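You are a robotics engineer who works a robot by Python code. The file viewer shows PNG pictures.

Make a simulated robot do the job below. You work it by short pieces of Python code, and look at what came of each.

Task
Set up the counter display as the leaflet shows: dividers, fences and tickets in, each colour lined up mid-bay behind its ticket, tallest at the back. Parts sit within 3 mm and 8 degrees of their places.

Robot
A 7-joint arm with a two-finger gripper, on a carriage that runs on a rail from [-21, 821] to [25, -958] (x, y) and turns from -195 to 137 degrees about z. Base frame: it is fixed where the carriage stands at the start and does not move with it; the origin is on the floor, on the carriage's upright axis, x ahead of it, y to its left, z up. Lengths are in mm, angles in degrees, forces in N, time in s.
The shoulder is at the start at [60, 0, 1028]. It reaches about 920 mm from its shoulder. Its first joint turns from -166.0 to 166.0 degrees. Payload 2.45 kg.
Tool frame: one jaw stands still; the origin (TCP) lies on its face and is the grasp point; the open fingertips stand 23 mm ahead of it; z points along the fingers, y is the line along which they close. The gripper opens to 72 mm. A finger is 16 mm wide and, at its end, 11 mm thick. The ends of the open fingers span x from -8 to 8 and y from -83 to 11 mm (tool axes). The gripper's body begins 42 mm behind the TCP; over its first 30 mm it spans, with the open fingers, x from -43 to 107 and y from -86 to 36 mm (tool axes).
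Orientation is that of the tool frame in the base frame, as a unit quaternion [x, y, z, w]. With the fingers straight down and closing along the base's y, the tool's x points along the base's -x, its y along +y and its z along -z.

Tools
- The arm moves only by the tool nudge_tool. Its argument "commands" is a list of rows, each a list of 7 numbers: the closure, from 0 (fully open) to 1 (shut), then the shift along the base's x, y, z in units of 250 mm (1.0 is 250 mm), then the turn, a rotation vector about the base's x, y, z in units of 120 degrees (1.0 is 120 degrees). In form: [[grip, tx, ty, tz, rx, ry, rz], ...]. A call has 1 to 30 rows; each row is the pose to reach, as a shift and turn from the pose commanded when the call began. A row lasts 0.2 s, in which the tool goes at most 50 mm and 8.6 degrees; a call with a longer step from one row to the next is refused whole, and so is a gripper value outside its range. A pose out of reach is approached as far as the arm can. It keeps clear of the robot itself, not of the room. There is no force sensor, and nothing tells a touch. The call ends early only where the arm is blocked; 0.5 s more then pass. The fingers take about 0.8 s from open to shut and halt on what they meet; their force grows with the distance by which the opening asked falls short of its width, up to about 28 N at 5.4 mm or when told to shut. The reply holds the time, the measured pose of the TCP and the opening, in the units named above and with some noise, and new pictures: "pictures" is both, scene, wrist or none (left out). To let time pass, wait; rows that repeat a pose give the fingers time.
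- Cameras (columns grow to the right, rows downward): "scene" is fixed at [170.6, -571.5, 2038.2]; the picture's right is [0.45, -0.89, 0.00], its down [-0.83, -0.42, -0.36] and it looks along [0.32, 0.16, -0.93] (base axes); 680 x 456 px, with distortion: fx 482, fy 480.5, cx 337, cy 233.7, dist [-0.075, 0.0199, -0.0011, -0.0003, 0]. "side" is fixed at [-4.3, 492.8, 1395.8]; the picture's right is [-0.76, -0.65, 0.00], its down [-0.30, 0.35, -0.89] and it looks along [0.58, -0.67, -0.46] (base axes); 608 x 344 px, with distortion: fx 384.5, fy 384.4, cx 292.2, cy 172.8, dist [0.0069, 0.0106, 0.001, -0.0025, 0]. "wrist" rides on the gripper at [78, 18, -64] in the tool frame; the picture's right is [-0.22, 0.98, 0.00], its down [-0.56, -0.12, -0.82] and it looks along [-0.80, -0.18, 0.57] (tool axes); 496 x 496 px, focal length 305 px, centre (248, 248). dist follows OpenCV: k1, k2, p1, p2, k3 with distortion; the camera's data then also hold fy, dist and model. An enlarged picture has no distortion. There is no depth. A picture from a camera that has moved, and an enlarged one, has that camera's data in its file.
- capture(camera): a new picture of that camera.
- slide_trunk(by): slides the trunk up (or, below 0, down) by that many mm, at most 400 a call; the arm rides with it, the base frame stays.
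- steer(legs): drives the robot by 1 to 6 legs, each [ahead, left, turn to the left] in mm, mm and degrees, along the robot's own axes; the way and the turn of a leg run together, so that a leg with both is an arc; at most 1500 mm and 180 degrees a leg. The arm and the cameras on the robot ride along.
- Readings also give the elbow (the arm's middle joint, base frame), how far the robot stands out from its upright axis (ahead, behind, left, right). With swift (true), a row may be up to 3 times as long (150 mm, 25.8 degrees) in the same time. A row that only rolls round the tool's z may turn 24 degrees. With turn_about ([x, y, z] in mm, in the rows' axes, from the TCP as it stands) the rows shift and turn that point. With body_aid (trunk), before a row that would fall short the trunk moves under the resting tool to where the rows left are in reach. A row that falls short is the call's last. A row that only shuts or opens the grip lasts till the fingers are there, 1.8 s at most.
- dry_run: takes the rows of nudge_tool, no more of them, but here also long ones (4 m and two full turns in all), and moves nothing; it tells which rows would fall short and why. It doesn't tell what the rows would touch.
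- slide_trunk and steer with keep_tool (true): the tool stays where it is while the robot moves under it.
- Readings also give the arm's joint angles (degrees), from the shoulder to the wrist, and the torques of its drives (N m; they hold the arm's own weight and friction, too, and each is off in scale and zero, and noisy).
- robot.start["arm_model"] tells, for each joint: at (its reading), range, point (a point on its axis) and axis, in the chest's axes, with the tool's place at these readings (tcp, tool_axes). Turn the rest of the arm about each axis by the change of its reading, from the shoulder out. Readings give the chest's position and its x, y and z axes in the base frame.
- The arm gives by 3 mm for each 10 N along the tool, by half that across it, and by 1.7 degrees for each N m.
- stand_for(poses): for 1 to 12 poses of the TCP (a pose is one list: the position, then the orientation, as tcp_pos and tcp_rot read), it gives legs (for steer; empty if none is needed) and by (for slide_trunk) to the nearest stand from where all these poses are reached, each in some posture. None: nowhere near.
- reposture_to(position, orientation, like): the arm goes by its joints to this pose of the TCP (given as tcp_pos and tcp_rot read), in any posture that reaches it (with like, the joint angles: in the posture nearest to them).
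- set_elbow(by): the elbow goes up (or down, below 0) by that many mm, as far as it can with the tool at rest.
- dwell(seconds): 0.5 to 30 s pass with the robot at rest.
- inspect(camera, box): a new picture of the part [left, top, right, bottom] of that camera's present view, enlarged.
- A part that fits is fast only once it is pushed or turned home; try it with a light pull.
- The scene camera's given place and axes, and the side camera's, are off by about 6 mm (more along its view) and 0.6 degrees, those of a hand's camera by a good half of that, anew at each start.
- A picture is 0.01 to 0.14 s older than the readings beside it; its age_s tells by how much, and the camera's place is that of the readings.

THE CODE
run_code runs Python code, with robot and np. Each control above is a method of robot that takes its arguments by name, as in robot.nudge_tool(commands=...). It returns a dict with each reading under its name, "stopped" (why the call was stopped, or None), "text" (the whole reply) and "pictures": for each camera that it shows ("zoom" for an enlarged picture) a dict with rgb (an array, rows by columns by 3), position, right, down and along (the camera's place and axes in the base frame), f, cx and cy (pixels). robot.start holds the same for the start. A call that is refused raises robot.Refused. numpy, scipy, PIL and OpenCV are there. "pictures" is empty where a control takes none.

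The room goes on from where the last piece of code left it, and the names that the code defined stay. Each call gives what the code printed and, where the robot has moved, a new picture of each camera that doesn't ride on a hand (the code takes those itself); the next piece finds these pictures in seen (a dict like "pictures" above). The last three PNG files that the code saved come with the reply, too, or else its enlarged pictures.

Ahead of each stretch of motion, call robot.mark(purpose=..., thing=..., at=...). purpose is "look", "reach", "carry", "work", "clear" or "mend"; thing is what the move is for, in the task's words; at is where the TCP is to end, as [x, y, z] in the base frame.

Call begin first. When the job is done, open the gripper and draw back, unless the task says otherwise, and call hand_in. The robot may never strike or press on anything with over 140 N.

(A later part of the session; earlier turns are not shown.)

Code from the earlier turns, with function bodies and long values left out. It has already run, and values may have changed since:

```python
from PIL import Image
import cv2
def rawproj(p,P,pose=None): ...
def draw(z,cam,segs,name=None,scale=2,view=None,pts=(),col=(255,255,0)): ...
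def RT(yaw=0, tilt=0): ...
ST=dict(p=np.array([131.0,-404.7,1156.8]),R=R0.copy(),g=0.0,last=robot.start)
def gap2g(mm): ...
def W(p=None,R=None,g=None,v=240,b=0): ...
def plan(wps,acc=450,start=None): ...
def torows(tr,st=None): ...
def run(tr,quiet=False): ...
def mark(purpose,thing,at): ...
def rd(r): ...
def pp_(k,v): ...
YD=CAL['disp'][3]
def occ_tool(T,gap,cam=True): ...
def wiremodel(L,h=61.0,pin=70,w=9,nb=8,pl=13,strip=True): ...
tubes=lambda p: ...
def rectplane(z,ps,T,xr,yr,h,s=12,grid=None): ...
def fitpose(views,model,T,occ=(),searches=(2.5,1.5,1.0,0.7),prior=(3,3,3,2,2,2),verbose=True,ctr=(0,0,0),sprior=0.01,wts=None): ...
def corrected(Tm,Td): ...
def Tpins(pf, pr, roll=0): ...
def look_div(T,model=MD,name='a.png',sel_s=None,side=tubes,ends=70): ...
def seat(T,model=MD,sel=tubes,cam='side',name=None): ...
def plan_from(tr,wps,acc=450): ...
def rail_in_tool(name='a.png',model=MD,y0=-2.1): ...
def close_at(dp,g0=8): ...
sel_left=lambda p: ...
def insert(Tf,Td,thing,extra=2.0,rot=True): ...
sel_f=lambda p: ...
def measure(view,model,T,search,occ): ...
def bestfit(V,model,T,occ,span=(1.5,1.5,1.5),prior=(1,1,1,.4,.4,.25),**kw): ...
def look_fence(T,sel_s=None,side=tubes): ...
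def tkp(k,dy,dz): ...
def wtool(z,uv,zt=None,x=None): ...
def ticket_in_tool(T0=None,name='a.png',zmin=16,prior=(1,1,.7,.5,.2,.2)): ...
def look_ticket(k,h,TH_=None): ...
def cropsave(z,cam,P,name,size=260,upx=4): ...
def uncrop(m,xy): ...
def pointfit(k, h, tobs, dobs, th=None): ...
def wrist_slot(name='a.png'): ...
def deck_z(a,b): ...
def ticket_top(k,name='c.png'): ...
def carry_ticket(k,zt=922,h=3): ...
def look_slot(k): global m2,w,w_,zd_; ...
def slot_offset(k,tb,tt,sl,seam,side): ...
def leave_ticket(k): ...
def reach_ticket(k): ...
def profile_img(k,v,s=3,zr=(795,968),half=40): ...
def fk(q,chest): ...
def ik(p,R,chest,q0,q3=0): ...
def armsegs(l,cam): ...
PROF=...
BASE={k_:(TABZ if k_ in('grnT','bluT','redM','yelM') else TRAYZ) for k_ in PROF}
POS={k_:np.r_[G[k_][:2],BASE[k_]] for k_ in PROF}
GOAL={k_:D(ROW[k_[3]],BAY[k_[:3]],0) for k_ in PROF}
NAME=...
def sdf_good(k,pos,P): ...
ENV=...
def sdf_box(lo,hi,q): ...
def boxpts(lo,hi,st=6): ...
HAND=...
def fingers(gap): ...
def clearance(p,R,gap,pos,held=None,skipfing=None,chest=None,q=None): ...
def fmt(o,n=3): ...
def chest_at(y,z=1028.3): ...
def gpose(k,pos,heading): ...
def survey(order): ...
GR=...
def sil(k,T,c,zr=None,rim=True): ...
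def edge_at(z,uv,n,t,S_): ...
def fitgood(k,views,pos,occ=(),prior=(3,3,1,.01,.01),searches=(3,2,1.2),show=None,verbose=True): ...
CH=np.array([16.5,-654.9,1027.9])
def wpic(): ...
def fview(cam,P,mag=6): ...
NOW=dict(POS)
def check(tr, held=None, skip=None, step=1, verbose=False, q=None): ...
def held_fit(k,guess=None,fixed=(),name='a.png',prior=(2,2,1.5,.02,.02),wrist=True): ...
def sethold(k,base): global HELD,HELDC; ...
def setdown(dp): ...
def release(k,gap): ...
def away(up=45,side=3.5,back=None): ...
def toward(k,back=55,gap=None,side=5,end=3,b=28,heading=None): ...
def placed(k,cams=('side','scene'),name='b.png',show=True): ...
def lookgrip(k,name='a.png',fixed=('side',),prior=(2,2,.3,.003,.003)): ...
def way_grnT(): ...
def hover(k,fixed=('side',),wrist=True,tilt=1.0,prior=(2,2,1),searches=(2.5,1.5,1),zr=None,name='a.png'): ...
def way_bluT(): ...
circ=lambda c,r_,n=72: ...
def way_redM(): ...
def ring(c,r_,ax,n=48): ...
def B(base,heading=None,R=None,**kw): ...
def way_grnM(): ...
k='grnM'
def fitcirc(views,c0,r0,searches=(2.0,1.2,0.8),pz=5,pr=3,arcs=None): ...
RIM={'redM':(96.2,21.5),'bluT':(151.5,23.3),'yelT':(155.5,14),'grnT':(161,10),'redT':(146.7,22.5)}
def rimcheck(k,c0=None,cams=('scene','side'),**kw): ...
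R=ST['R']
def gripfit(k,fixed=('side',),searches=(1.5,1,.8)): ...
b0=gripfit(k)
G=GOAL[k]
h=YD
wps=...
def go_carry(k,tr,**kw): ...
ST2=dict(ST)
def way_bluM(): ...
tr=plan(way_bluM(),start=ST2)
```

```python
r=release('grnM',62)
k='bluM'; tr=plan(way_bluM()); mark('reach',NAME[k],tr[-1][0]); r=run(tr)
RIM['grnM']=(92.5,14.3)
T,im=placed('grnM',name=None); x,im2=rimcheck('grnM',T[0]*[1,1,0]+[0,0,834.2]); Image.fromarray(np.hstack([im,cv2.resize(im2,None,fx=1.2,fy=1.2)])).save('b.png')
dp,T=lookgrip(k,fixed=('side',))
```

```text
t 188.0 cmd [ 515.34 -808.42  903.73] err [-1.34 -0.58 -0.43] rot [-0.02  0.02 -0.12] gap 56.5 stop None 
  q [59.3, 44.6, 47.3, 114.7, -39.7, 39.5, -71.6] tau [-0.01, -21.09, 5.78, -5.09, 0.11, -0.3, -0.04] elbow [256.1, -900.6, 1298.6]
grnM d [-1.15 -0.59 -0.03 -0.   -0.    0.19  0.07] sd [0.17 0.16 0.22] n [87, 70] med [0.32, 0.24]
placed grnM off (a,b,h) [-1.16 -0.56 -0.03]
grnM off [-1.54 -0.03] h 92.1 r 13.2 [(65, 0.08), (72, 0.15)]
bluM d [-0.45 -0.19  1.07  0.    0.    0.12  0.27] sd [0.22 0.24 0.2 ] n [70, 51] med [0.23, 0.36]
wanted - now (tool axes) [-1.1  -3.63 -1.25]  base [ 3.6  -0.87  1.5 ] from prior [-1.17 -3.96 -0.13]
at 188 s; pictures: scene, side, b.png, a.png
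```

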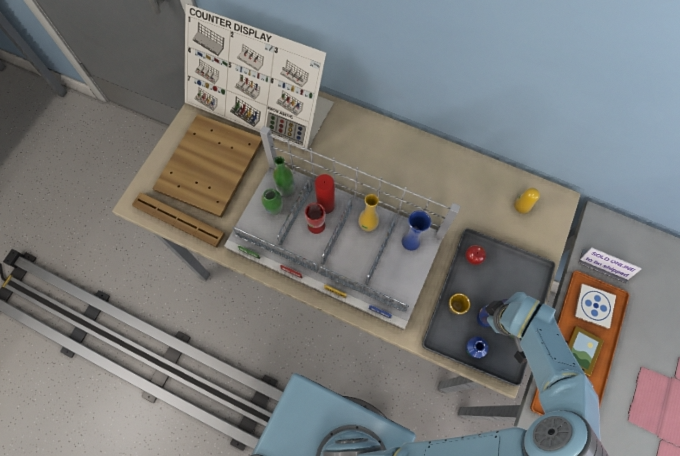

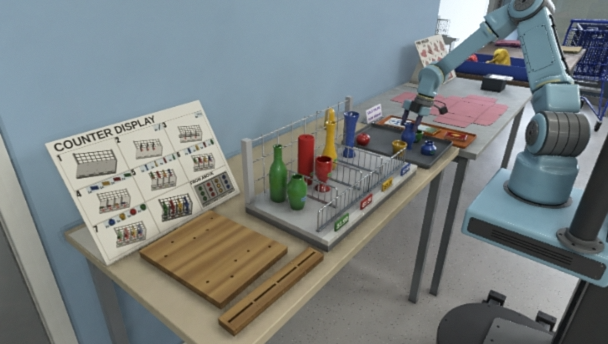

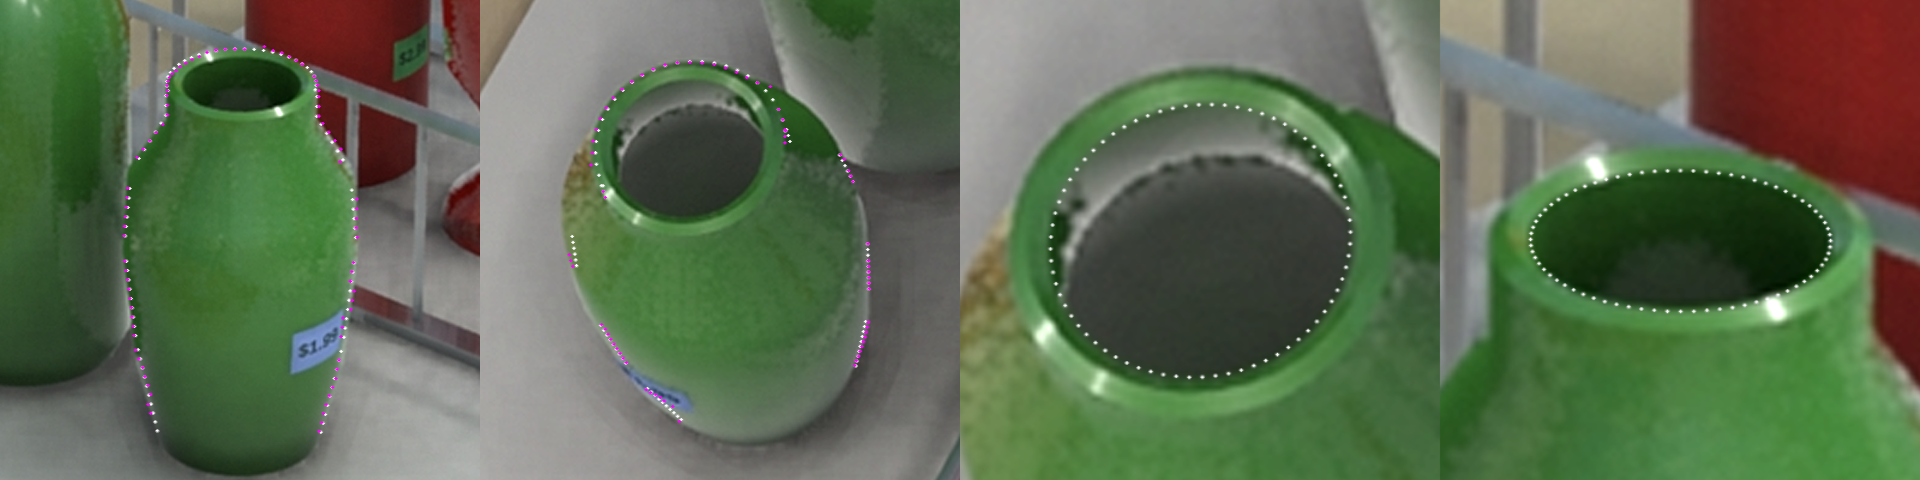

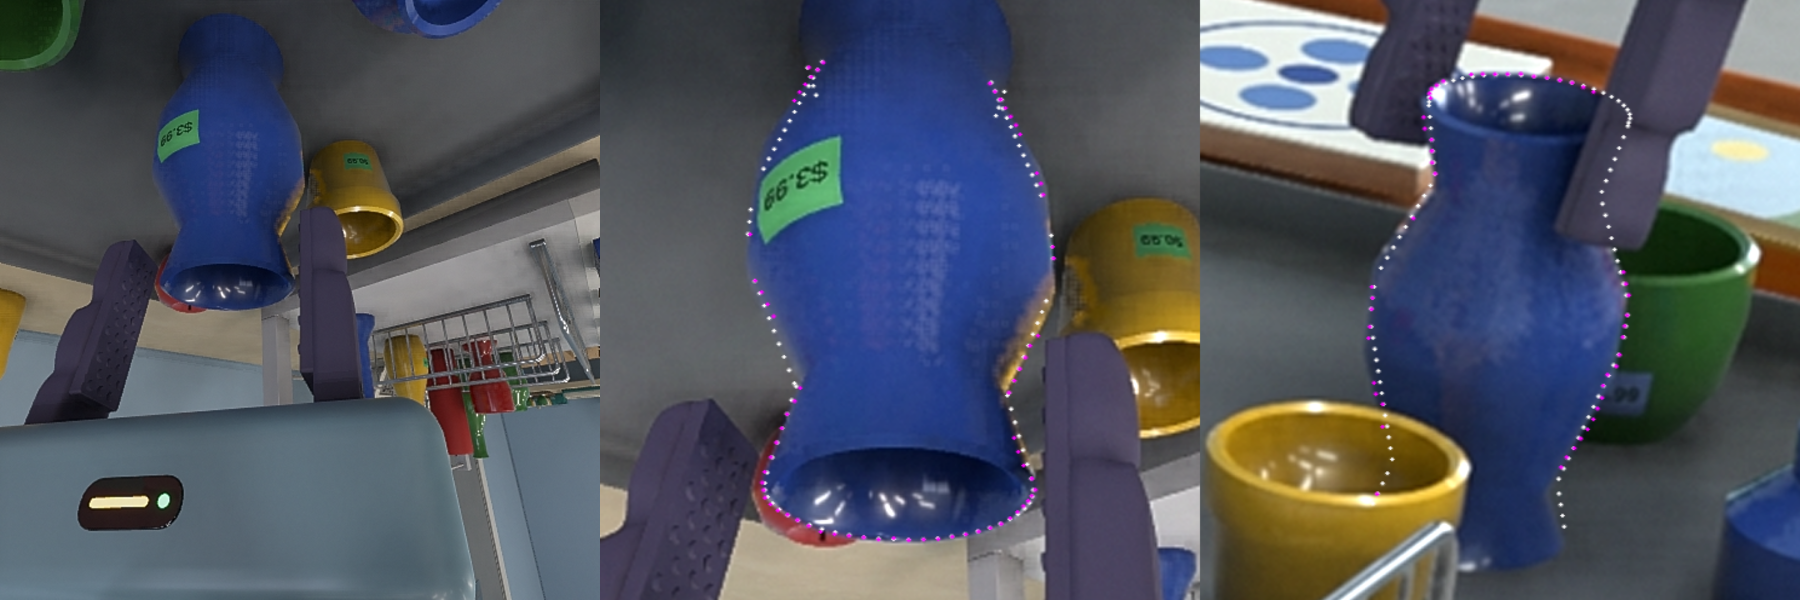

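```python
NOW['grnM']=GOAL['grnM']+[-1.3,-.3,0]
R=ST['R']; r=close_at(R@np.array([-1.0,-4.1,-0.8]),g0=47)
b0=gripfit(k)
G=GOAL[k]; h=YD
wps=[B(b0+[0,0,55],v=150,b=30),B([540,-740,915],45,b=45),B([G[0]-14,G[1]-12,915],h,b=35),B(G+[-2,0,35],h,b=15,v=150),B(G+[0.3,0,4],h,v=80)]
tr=plan(wps); qs=check(tr,HELD); print(robot.dry_run(commands=torows(tr))['text'])
```

```text
t 189.1 cmd [ 519.37 -809.46  904.76] err [-1.37  0.06 -0.26] rot [-0.    0.12  0.31] gap 39.0 stop None 
  q [59.0, 44.9, 47.4, 113.7, -39.9, 40.6, -72.4] tau [0.32, -21.24, 5.95, -4.76, 0.18, -0.2, -0.2] elbow [258.7, -903.5, 1296.8]
bluM d [-0.39  0.52  1.06 -0.    0.    0.16  0.7 ] sd [0.21 0.26 0.21] n [40, 41] med [0.15, 0.22]
[ 537.12 -815.95  804.5 ] ('bluM', array([ 23.82, -20.3 ,  97.1 ]))
rows 15 ikerr 0.0 q4 min 112 q6 range 38..45 max dq [ 5.  4.  0.  2.  7.  3. 18.] end q [ 20.  40.  47. 114. -72.  43.  54.]
    box-bluT 19@14, held-bluT 19@14, held-yelS 28@2, body-bluT 29@14, held-grnS 31@0, fix-div-125 32@14, held-div-125 34@13
every row is in reach
at 189 s; pictures: scene, side, a.png
```

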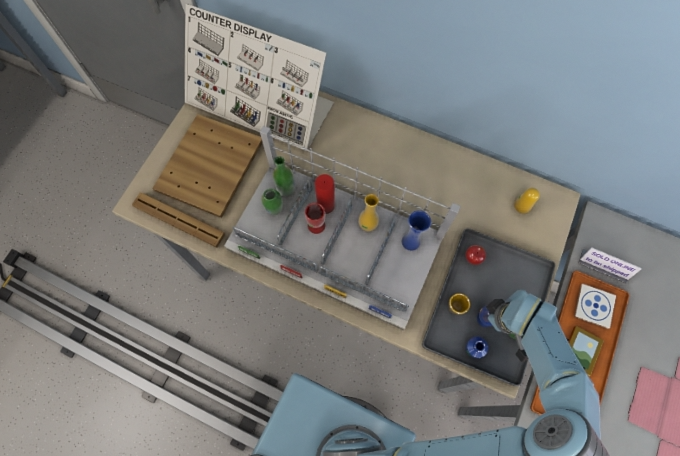

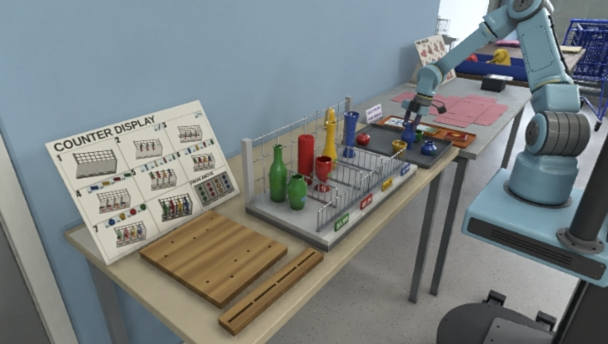

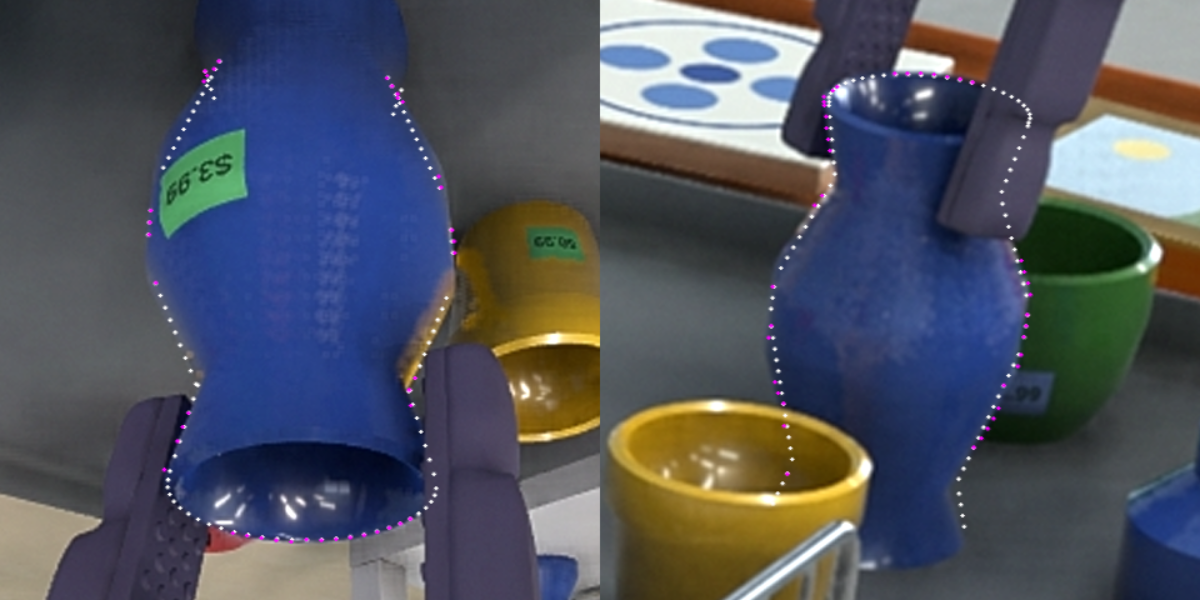

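```python
go_carry(k,tr); T=hover(k,('side',),tilt=1.5,searches=(2,1.3,1))
def footview(k,r_,name='b.png',dz=0,cams=('scene','side'),c=None):
    c=GOAL[k] if c is None else c; ims=[]
    for cam in cams:
        z,ps=fview(cam,c+[0,0,25],6); im=draw(z,cam,[circ(c+[0,0,dz],r_)],scale=3); u=(rawproj(z,c+[0,0,12],ps)[0]*3).astype(int)
        ims.append(cv2.getRectSubPix(np.clip(im*1.25,0,255).astype('uint8'),(640,640),(float(u[0]),float(u[1]))))
    Image.fromarray(np.hstack(ims)).save(name)
footview(k,20.5,dz=4)
```

```text
t 192.6 cmd [ 568.48 -541.71  938.18] err [-2.78  1.41  2.42] rot [-0.33  0.18  0.02] gap 39.0 stop None 
  q [-0.7, 31.6, 17.7, 114.3, -40.0, 27.9, 35.2] tau [0.33, -20.95, 1.8, -6.44, -0.08, -0.11, -0.19] elbow [323.3, -640.6, 1353.9]
kin [-0.99  0.54  6.53]  cmd [1.55 1.16 3.7 ]
bluM d [ 0.32  0.44  1.05 -0.    0.    0.15  0.58] sd [0.35 0.3  0.35] n [59, 34] med [0.33, 0.28]
   base - goal [-0.67  0.98  7.57] lean [-0.  0.]
bluM d [-0.37  0.39  0.84  0.27  1.38  0.45  0.4 ] sd [0.69 0.52 0.33] n [61, 32] med [0.3, 0.33]
   base - goal [-1.35  0.93  7.37] lean [0.27 1.38]
at 193 s; pictures: scene, side, a.png, b.png
```

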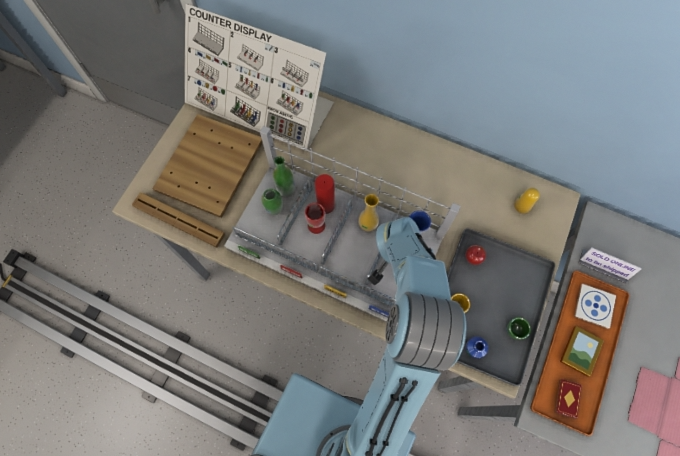

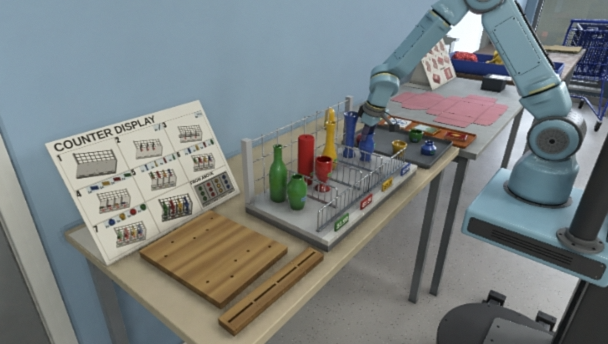

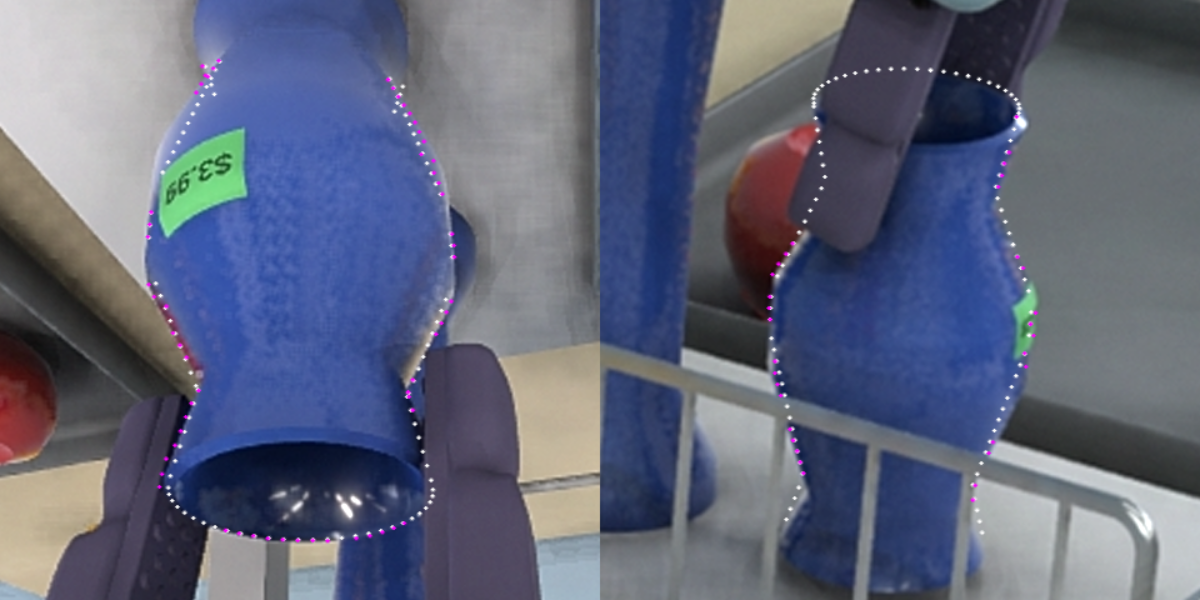

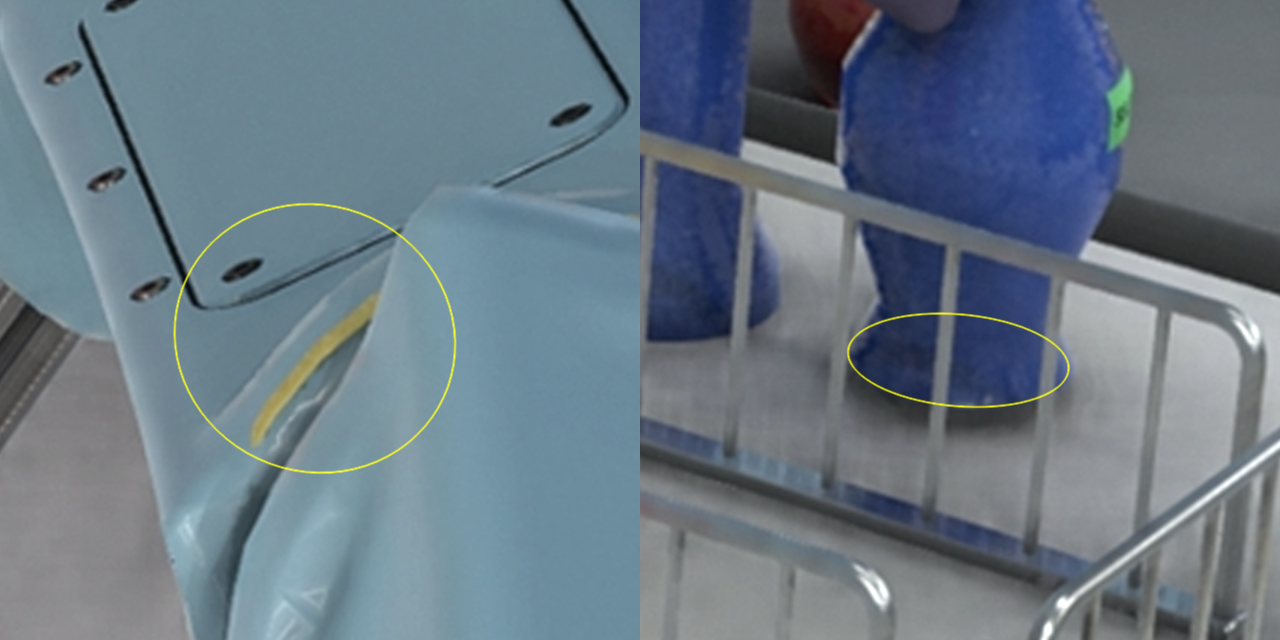

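```python
r=setdown([0.6,-0.4,-6.0])
T=hover(k,('side',),tilt=1.5,searches=(2,1.3,1)); footview(k,20.5)
NOW[k]=GOAL[k].copy()
k2='yelM'; g_=GR[k2]; pos=dict(NOW); pos[k2]=GOAL[k2]
for zc,s in((871,13),(873,15),(874,17)):
  GR[k2]=(zc,s)+g_[2:]
  p,R=gpose(k2,POS[k2],-10); q,e=ik(p,R,CH,[9,73,0,39,-12,39,-8]); print(zc,s,'pick',p.round(),q.round(),e.round(1))
  for hd in (-25,-15,0,15):
    p,R=gpose(k2,GOAL[k2],hd); q,e=ik(p,R,CH,[-32,35,0,118,-90,25,100]); print('   ',hd,p.round(),q.round(),fmt(clearance(p+R[:,1]*2,R,50,pos,skipfing=k2,chest=CH,q=q),4))
GR[k2]=g_
print({n:(v.min(0),v.max(0)) for n,v in HAND.items()}); print(ENV['fence'],ENV['div0'])
```

```text
t 193.0 cmd [ 569.08 -542.11  932.18] err [-1.98 -0.29  1.12] rot [-0.32  0.05  0.02] gap 39.0 stop None 
  q [-1.0, 32.1, 17.1, 114.5, -40.2, 27.0, 35.8] tau [0.63, -19.24, 1.01, -5.14, -0.11, -0.08, -0.08] elbow [325.1, -636.9, 1351.5]
kin [ 0.64 -1.56 -0.77]  cmd [ 2.15  0.76 -2.3 ]
bluM d [-0.65  0.4   1.28 -0.    0.    0.34 -0.27] sd [0.31 0.31 0.33] n [60, 43] med [0.31, 0.21]
   base - goal [-0.02 -1.16  0.51] lean [-0.  0.]
bluM d [-1.49  0.88  1.16  0.64  1.4   0.52 -0.46] sd [0.57 0.64 0.32] n [59, 42] med [0.22, 0.27]
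   base - goal [-0.85 -0.68  0.39] lean [0.64 1.4 ]
871 13 pick [ 886. -780.  882.] [  9.  73.   0.  38. -12.  39.  -8.] 0.0
    -25 [ 567. -416.  916.] [-36.  39.  -0. 109. -79.  37. 111.] cam-fence 10, cam-div0 12, mov-div-125 18, fix-div0 23
    -15 [ 564. -416.  916.] [-35.  37.  -0. 113. -87.  31. 115.] cam-fence 10, cam-div0 11, mov-div-125 17, fix-div0 22
    0 [ 558. -417.  916.] [ -32.   35.    0.  118. -107.   21.  125.] cam-fence 9, cam-div0 18, mov-div-125 18, fix-div0 24
    15 [ 553. -420.  916.] [ -29.   34.    0.  121. -143.   14.  148.] cam-fence 9, mov-div-125 17, fix-div0 24, brk-fence 29
873 15 pick [ 885. -779.  885.] [  9.  72.   0.  39. -12.  39.  -8.] 0.0
    -25 [ 566. -415.  919.] [-36.  38.  -0. 110. -78.  38. 111.] cam-fence 13, cam-div0 15, mov-div-125 20, fix-div0 24
    -15 [ 562. -415.  919.] [-35.  37.  -0. 113. -87.  31. 114.] cam-fence 13, cam-div0 15, mov-div-125 19, fix-div0 24
    0 [ 557. -417.  919.] [ -32.   35.    0.  118. -106.   21.  123.] cam-fence 13, mov-div-125 19, cam-div0 21, fix-div0 25
    15 [ 552. -420.  919.] [ -29.   34.    0.  121. -141.   14.  147.] cam-fence 13, mov-div-125 19, fix-div0 25, brk-fence 33
874 17 pick [ 884. -779.  888.] [  9.  72.   0.  40. -11.  39.  -8.] 0.0
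    -25 [ 565. -415.  922.] [-36.  38.  -0. 110. -78.  38. 110.] cam-fence 16, cam-div0 18, mov-div-125 21, fix-div0 25
    -15 [ 561. -415.  922.] [-35.  36.   0. 113. -86.  31. 113.] cam-fence 16, cam-div0 17, mov-div-125 20, fix-div0 25
    0 [ 556. -417.  922.] [ -32.   34.    0.  118. -105.   21.  122.] cam-fence 16, mov-div-125 19, cam-div0 24, fix-div0 25
    15 [ 551. -420.  922.] [ -29.   33.    0.  121. -141.   14.  146.] cam-fence 16, mov-div-125 19, fix-div0 26, brk-fence 36
{'body': (array([-22., -86., -76.]), array([ 22.,  36., -42.])), 'box': (array([-43., -24., -98.]), array([-20.,  24., -52.])), 'ring': (array([ -41.,  -41., -100.]), array([ 41.,  41., -72.])), 'cam': (array([ 65.52,   1.32, -92.96]), array([112.84,  39.68, -51.14])), 'brk': (array([ 38.,   2., -95.]), array([ 78.,  24., -68.]))}
((-3, -247, 0), (3, 247, 63)) ((21, -3, 0), (207, 3, 63))
at 193 s; pictures: scene, side, a.png, b.png
```

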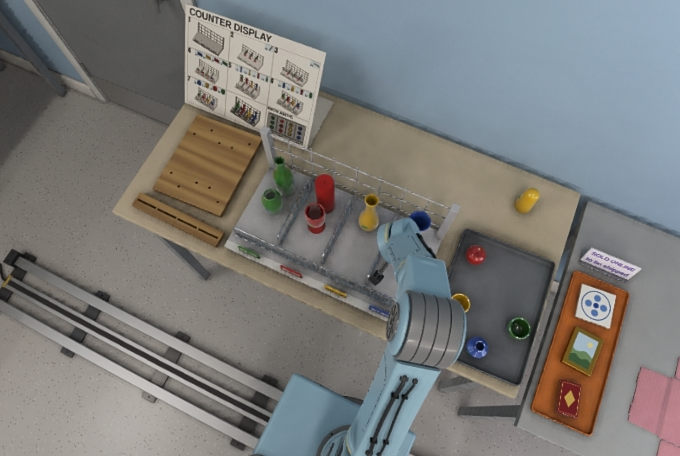

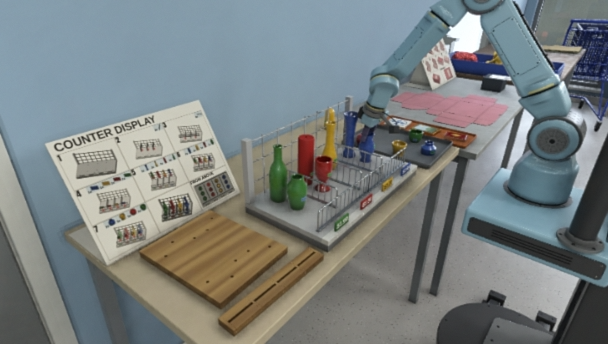

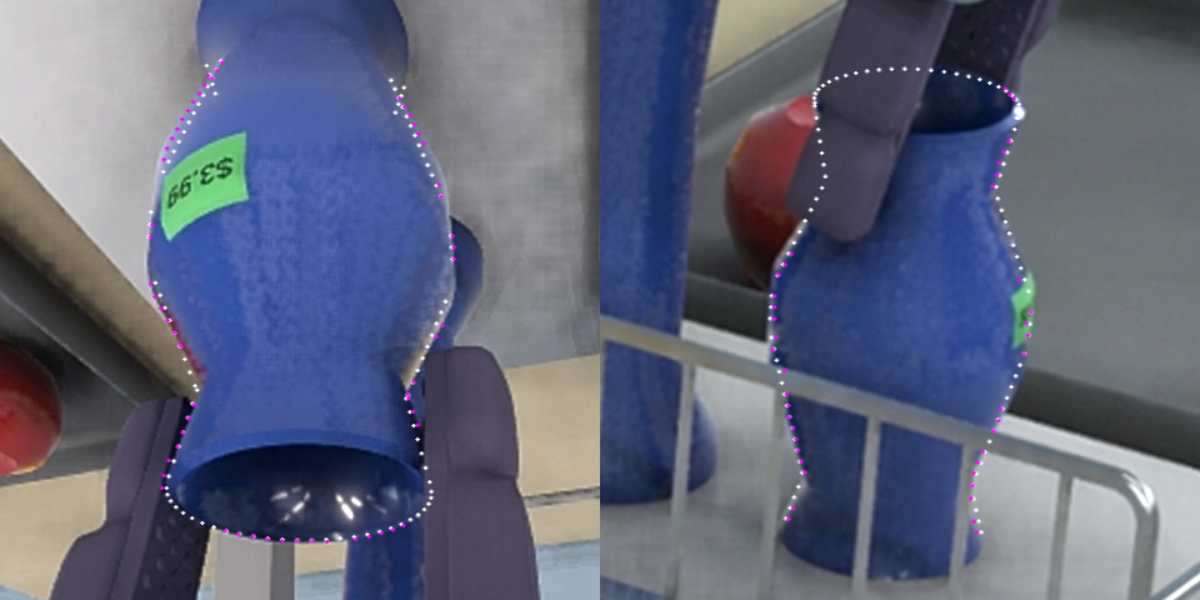

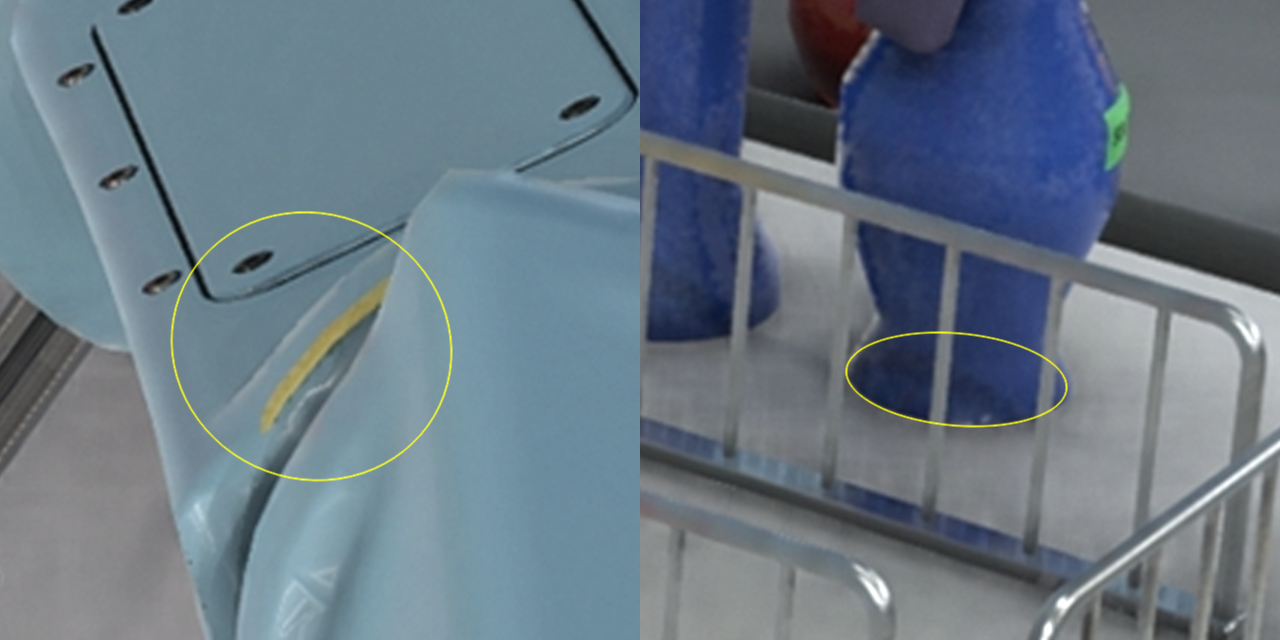

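```python
GR['yelM']=(873,15,35,-10,19.7,-655,-8)
ST2=dict(ST); ST2['g']=gap2g(54)
def way_yelM(): return away(48,side=3.5)+[W([555,-600,1000],b=35),W([610,-745,1000],RT(-6,22),b=60),W([780,-765,965],RT(-10,35),gap2g(56),b=50)]+toward('yelM',back=50,gap=56,side=5.5,b=25)
tr=plan(way_yelM(),start=ST2); qs=check(tr,verbose=False); t_=robot.dry_run(commands=torows(tr))['text']; print(t_)
```

```text
rows 17 ikerr 0.0 q4 min 39 q6 range 25..41 max dq [ 5.  7.  0. 12.  5.  5.  6.] end q [ 13.  73.  17.  39. -36.  41.   3.]
    fix-bluM 3@0, fix-yelM 3@16, mov-bluM 10@0, mov-yelM 14@16, box-bluT 21@0, fix-div-125 30@0, body-bluT 30@0
every row is in reach
at 193 s; pictures: scene, side
```

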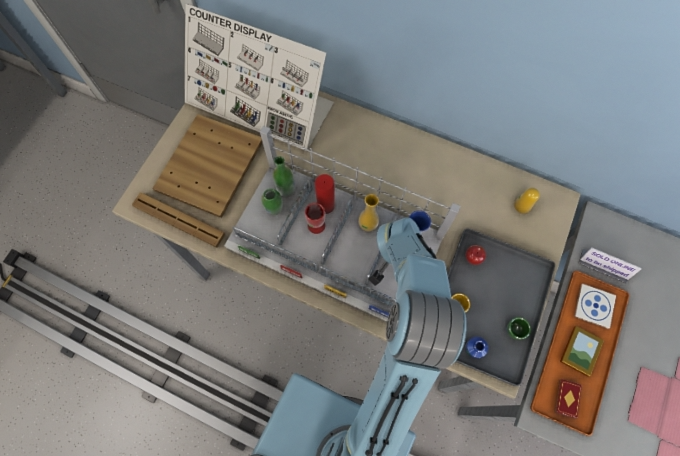

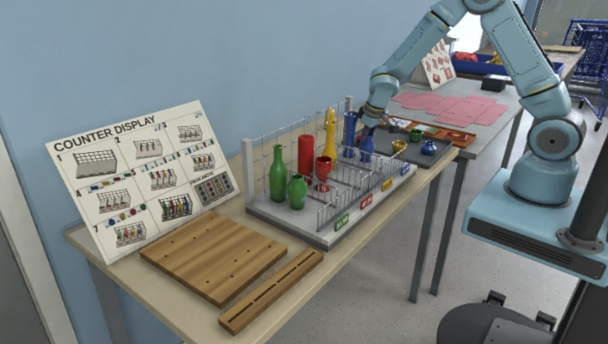

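```python
r=release('bluM',54)
k='yelM'; tr=plan(way_yelM()); mark('reach',NAME[k],tr[-1][0]); r=run(tr)
RIM['bluM']=(96,18)
def fullcheck(k,name='b.png'):
    T,im=placed(k,name=None); c=T[0]*[1,1,0]+[0,0,GOAL[k][2]]; NOW[k]=c
    if k in RIM: x,im2=rimcheck(k,c); im=np.hstack([im,cv2.resize(im2,(960,480))])
    Image.fromarray(im).save(name)
fullcheck('bluM')
dp,T=lookgrip(k,fixed=('side',))
```

```text
t 197.6 cmd [ 885.48 -776.44  885.29] err [-2.88 -1.26  0.01] rot [ 0.01 -0.05  0.02] gap 56.2 stop None 
  q [14.1, 72.1, 17.2, 41.0, -36.1, 39.8, 3.4] tau [0.46, -33.42, 2.04, -8.71, -0.13, -0.71, -0.14] elbow [465.7, -736.6, 1119.8]
bluM d [-1.06 -0.64  1.06  0.    0.   -0.05  0.7 ] sd [0.23 0.28 0.38] n [72, 71] med [0.34, 0.43]
placed bluM off (a,b,h) [-1.08 -0.61  1.06]
bluM off [-0.81 -0.82] h 97.3 r 18.3 [(63, 0.32), (53, 0.17)]
yelM d [ 2.17 -3.    0.    0.   -0.    0.47 -0.21] sd [0.53 0.43 0.3 ] n [62, 29] med [0.33, 0.3]
wanted - now (tool axes) [-4.31 -3.84  3.03]  base [ 4.52 -4.69 -0.01] from prior [-2.13 -1.26  1.51]
at 198 s; pictures: scene, side, b.png, a.png
```

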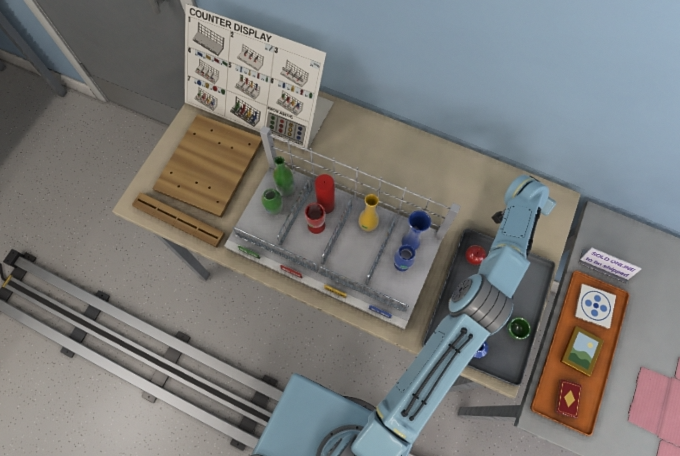

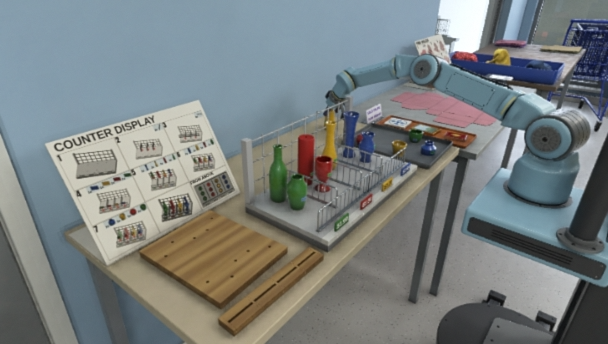

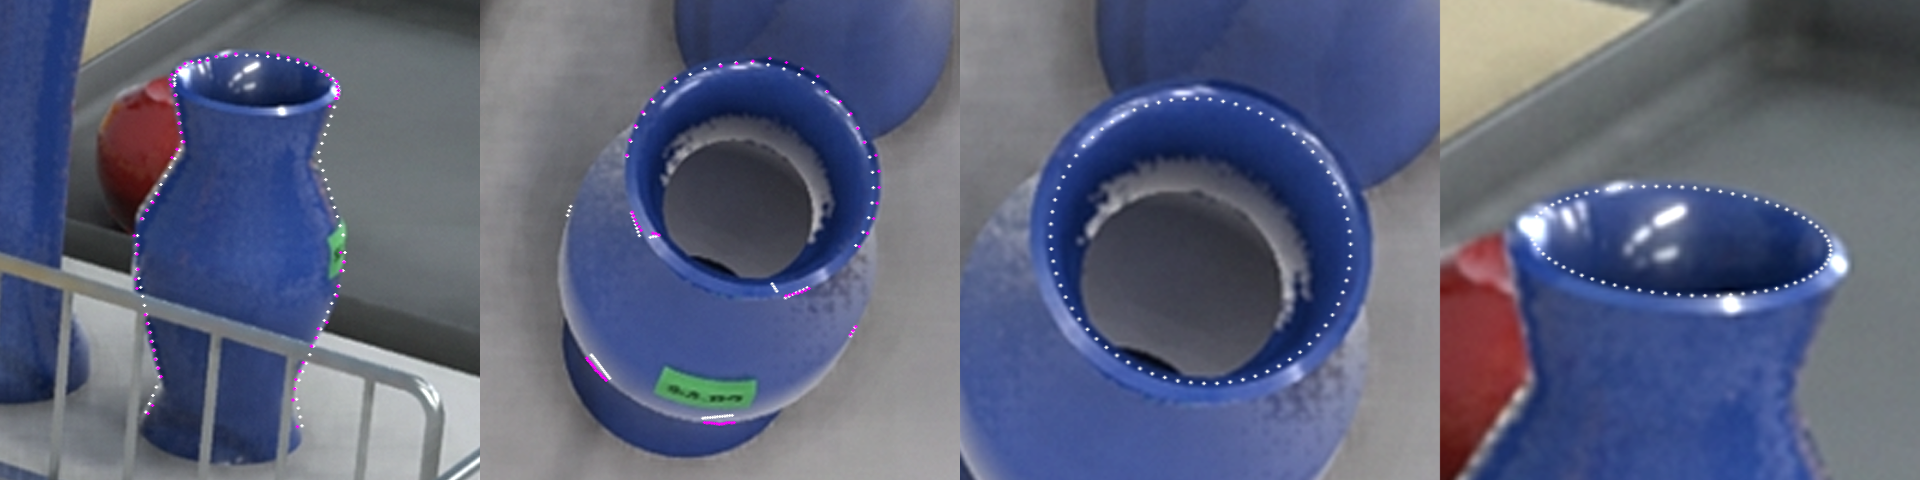

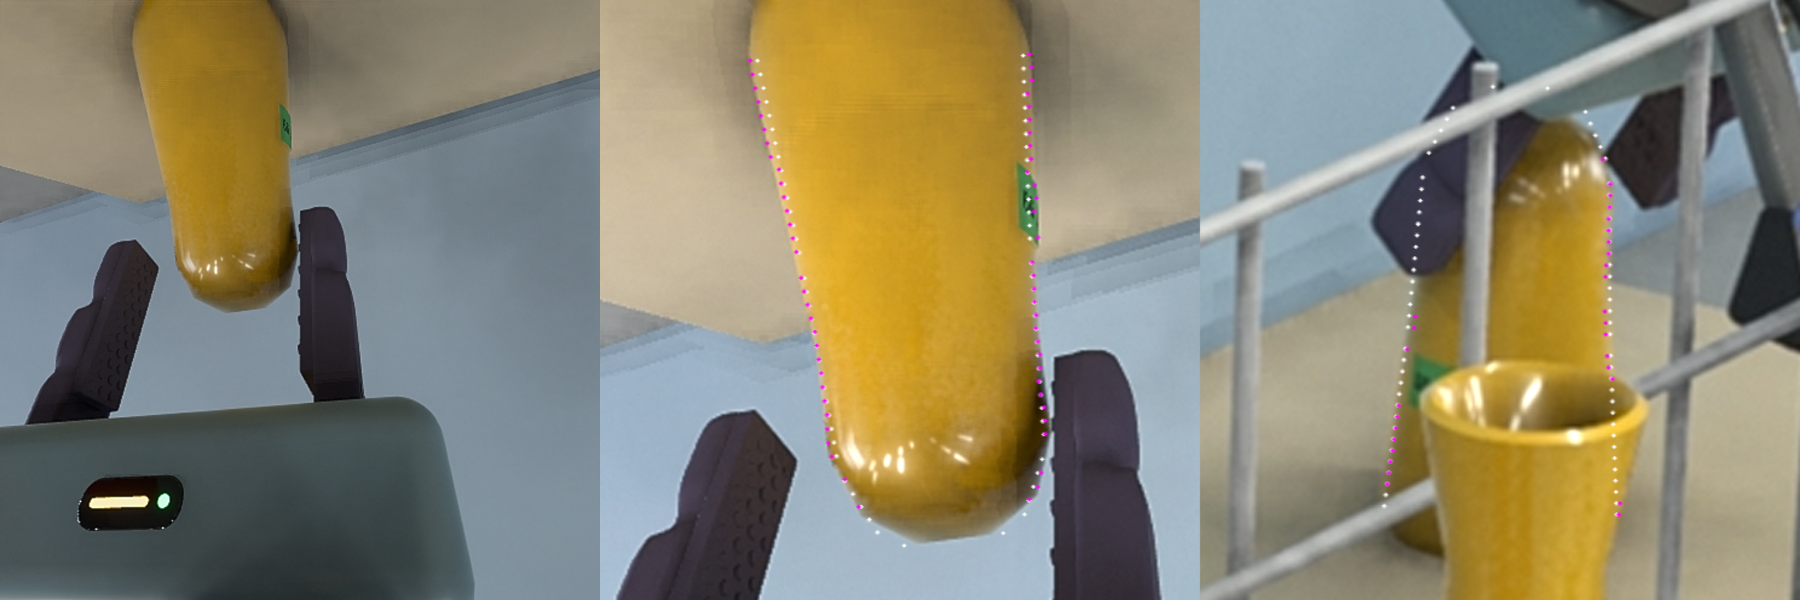

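```python
r=close_at(np.array([3.4,-4.5,0]),g0=46)
NOW[k]=NOW[k]+[1.5,-2.6,0]
b0=gripfit(k)
G=GOAL[k]
for h in (-8+YD,):
  wps=[B(b0+[-8,0,35],v=130,b=20),B([780,-790,900],b=60),B([560,-720,960],h,b=70),B([500,-540,965],h,b=50),B([G[0]-30,G[1]-8,945],h,b=30),B(G+[-4,0,45],h,b=20,v=150),B(G+[0.5,0,4],h,v=80)]
  tr=plan(wps); qs=check(tr,HELD,verbose=True); print(robot.dry_run(commands=torows(tr))['text'])
```

```text
t 198.6 cmd [ 888.88 -780.94  885.29] err [-1.68 -0.26  1.41] rot [ 0.01 -0.05  0.02] gap 41.0 stop None 
  q [14.1, 73.4, 17.7, 37.9, -36.1, 41.6, 1.3] tau [0.28, -34.04, 2.18, -9.06, -0.07, -0.58, -0.19] elbow [467.4, -738.3, 1108.8]
yelM d [ 0.34 -0.69  0.05  0.   -0.    0.32 -0.31] sd [0.52 0.47 0.35] n [45, 26] med [0.33, 0.18]
[ 891.85 -803.58  800.2 ] ('yelM', array([ 42.75, -21.27,  75.66]))
0 [ 886. -781.  901.] [ 14.  72.  18.  38. -36.  43.   1.] e0 cam-redS 77, fix-table 77, mov-table 77
1 [ 875. -781.  924.] [ 15.  67.  18.  45. -36.  41.   3.] e0 cam-redS 86, wrist-postR 98, fore-postR 100
2 [ 849. -777.  942.] [ 16.  61.  18.  56. -37.  36.   8.] e0 cam-redS 89, wrist-postR 92, cam-postR 92
3 [ 812. -772.  964.] [ 18.  53.  18.  69. -39.  31.  15.] e0 cam-postR 80, cam-grid 90, neck-postR 92
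4 [ 771. -764.  985.] [ 19.  46.  18.  81. -40.  26.  20.] e0 cam-postR 76, held-redS 86, neck-postR 87
5 [ 729. -753. 1000.] [ 20.  39.  18.  91. -42.  22.  25.] e0 held-redS 72, body-postR 79, ring-postR 81
6 [ 686. -739. 1011.] [ 20.  33.  18. 101. -44.  18.  31.] e0 body-postR 72, held-redS 76, ring-postR 82
7 [ 644. -726. 1023.] [ 20.  27.  18. 109. -46.  15.  36.] e0 body-postR 83, fix-postR 83, held-redS 87
8 [ 601. -711. 1034.] [ 20.  21.  18. 117. -47.  12.  40.] e0 fix-postR 89, held-postR 100, held-yelS 101
9 [ 565. -685. 1043.] [ 18.  16.  18. 124. -52.  11.  49.] e0 fix-postR 101, held-bluM 103, held-postR 107
10 [ 539. -647. 1048.] [ 12.  12.  18. 128. -62.  13.  62.] e0 held-bluM 72, held-bluT 92, fix-bluT 94
11 [ 524. -603. 1049.] [  5.  11.  18. 129. -69.  17.  73.] e0 held-bluM 44, held-bluT 75, held-fence 79
12 [ 510. -559. 1050.] [ -2.  10.  18. 130. -72.  22.  80.] e0 held-bluM 36, held-bluT 72, held-fence 73
13 [ 504. -514. 1048.] [-10.  12.  18. 128. -74.  27.  84.] e0 held-bluM 37, held-div-125 65, held-fence 70
14 [ 514. -470. 1041.] [-15.  16.  18. 123. -75.  32.  87.] e0 held-bluM 48, held-div-125 58, held-fence 69
15 [ 526. -440. 1034.] [-19.  20.  18. 119. -76.  35.  88.] e0 held-div-125 51, held-bluM 64, held-yelT 65
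16 [ 538. -422. 1015.] [-20.  24.  18. 117. -80.  36.  92.] e0 held-div-125 42, held-yelT 50, held-div0 52
17 [ 549. -418.  988.] [-20.  28.  18. 116. -86.  36.  97.] e0 held-div-125 33, held-yelT 33, held-div0 38
18 [ 556. -416.  966.] [-20.  31.  18. 115. -91.  36. 102.] e0 held-yelT 19, held-div-125 34, held-div0 36
19 [ 559. -415.  951.] [-20.  33.  18. 115. -94.  36. 106.] e0 held-yelT 15, held-div-125 35, held-div0 35
20 [ 561. -415.  935.] [-20.  35.  18. 115. -98.  36. 110.] e0 held-yelT 14, cam-fence 29, fix-div0 30
21 [ 562. -415.  925.] [ -20.   36.   18.  115. -101.   36.  112.] e0 held-yelT 13, cam-fence 19, cam-div0 22
rows 22 ikerr 0.0 q4 min 38 q6 range 11..43 max dq [ 8.  8.  0. 13.  9.  5. 13.] end q [ -20.   36.   18.  115. -101.   36.  112.]
    held-yelT 13@21, cam-fence 19@21, cam-div0 22@21, fix-div0 26@21, mov-div-125 29@21, held-div-125 33@17, held-div0 35@19
every row is in reach
at 199 s; pictures: scene, side, a.png
```

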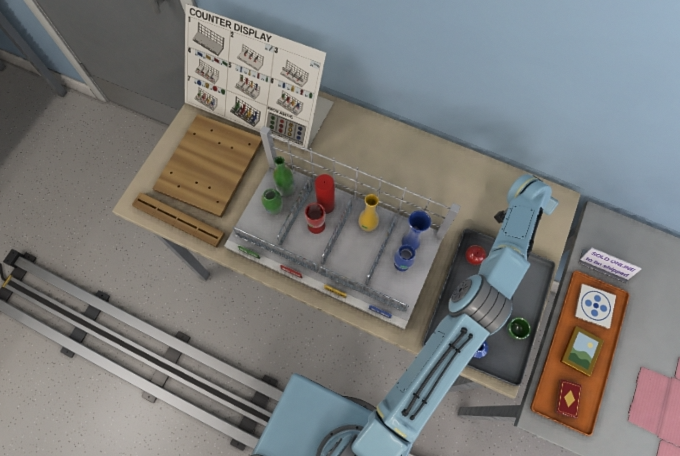

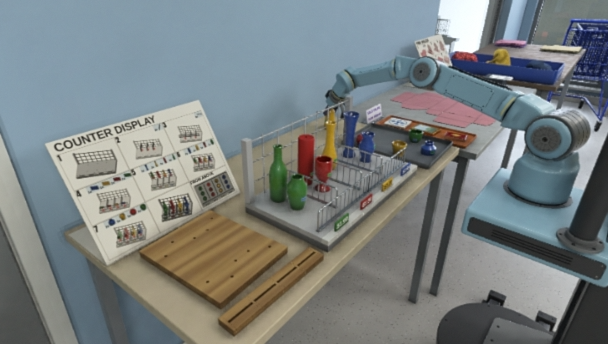

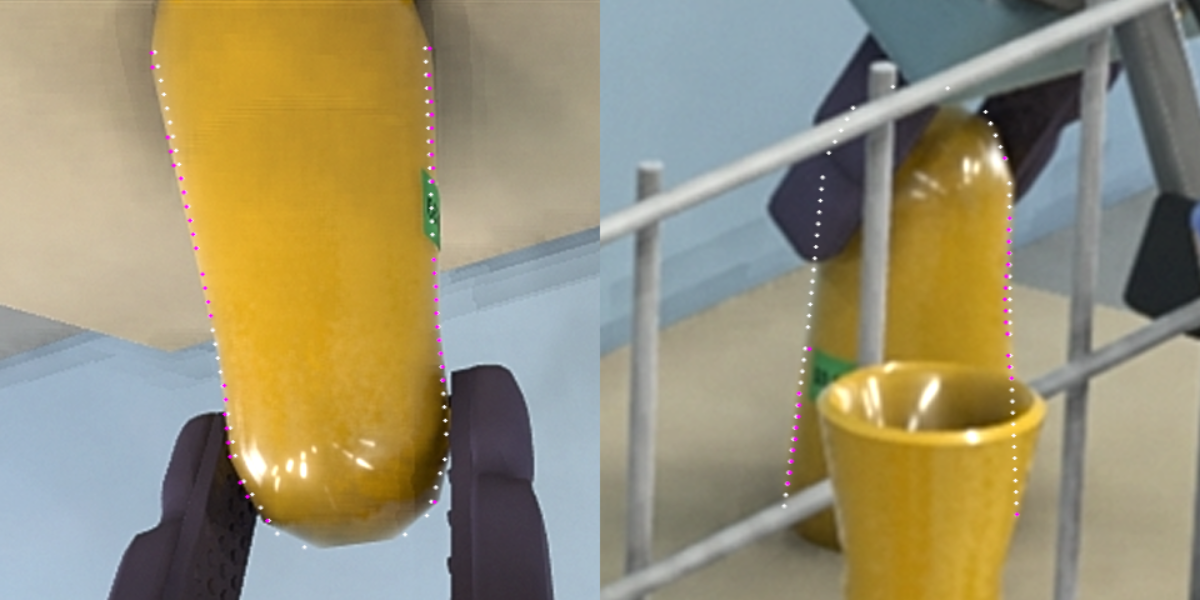

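```python
wps=[B(b0+[-8,0,35],v=130,b=20),B([780,-790,900],b=60),B([575,-720,965],-16,b=70),B([510,-540,970],-12,b=50),B([G[0]-30,G[1]-8,945],h,b=30),B(G+[-4,0,45],h,b=20,v=150),B(G+[0.5,0,4],h,v=80)]
tr=plan(wps); qs=check(tr,HELD)
go_carry(k,tr); T=hover(k,('side',),tilt=1.5,searches=(2,1.3,1)); footview(k,24.5,dz=4)
```

```text
rows 21 ikerr 0.0 q4 min 39 q6 range 19..43 max dq [ 7.  8.  0. 13.  6.  5. 10.] end q [ -20.   36.   18.  115. -101.   36.  112.]
    held-yelT 13@20, cam-fence 19@20, cam-div0 22@20, fix-div0 26@20, mov-div-125 29@20, held-div-125 33@16, held-div0 35@18
t 203.3 cmd [ 562.02 -414.92  924.72] err [-2.32 -0.08  0.28] rot [-0.32  0.04 -0.15] gap 41.0 stop None 
  q [-54.2, 38.2, -28.0, 115.9, -68.6, 7.6, 105.5] tau [0.82, -21.36, -2.87, -6.28, 0.02, 0.22, -0.17] elbow [253.8, -441.7, 1326.0]
kin [-0.13 -0.89  4.4 ]  cmd [ 0.73 -0.64  5.41]
yelM d [-1.23  0.88 -1.29  0.   -0.    0.77  0.18] sd [0.42 0.37 0.85] n [55, 40] med [0.33, 0.27]
   base - goal [-1.36 -0.01  3.11] lean [ 0. -0.]
yelM d [-1.01  0.96 -1.38  0.21 -0.24  0.82  0.12] sd [0.62 0.55 0.73] n [52, 39] med [0.29, 0.18]
   base - goal [-1.15  0.07  3.02] lean [ 0.21 -0.24]
at 203 s; pictures: scene, side, a.png, b.png
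```

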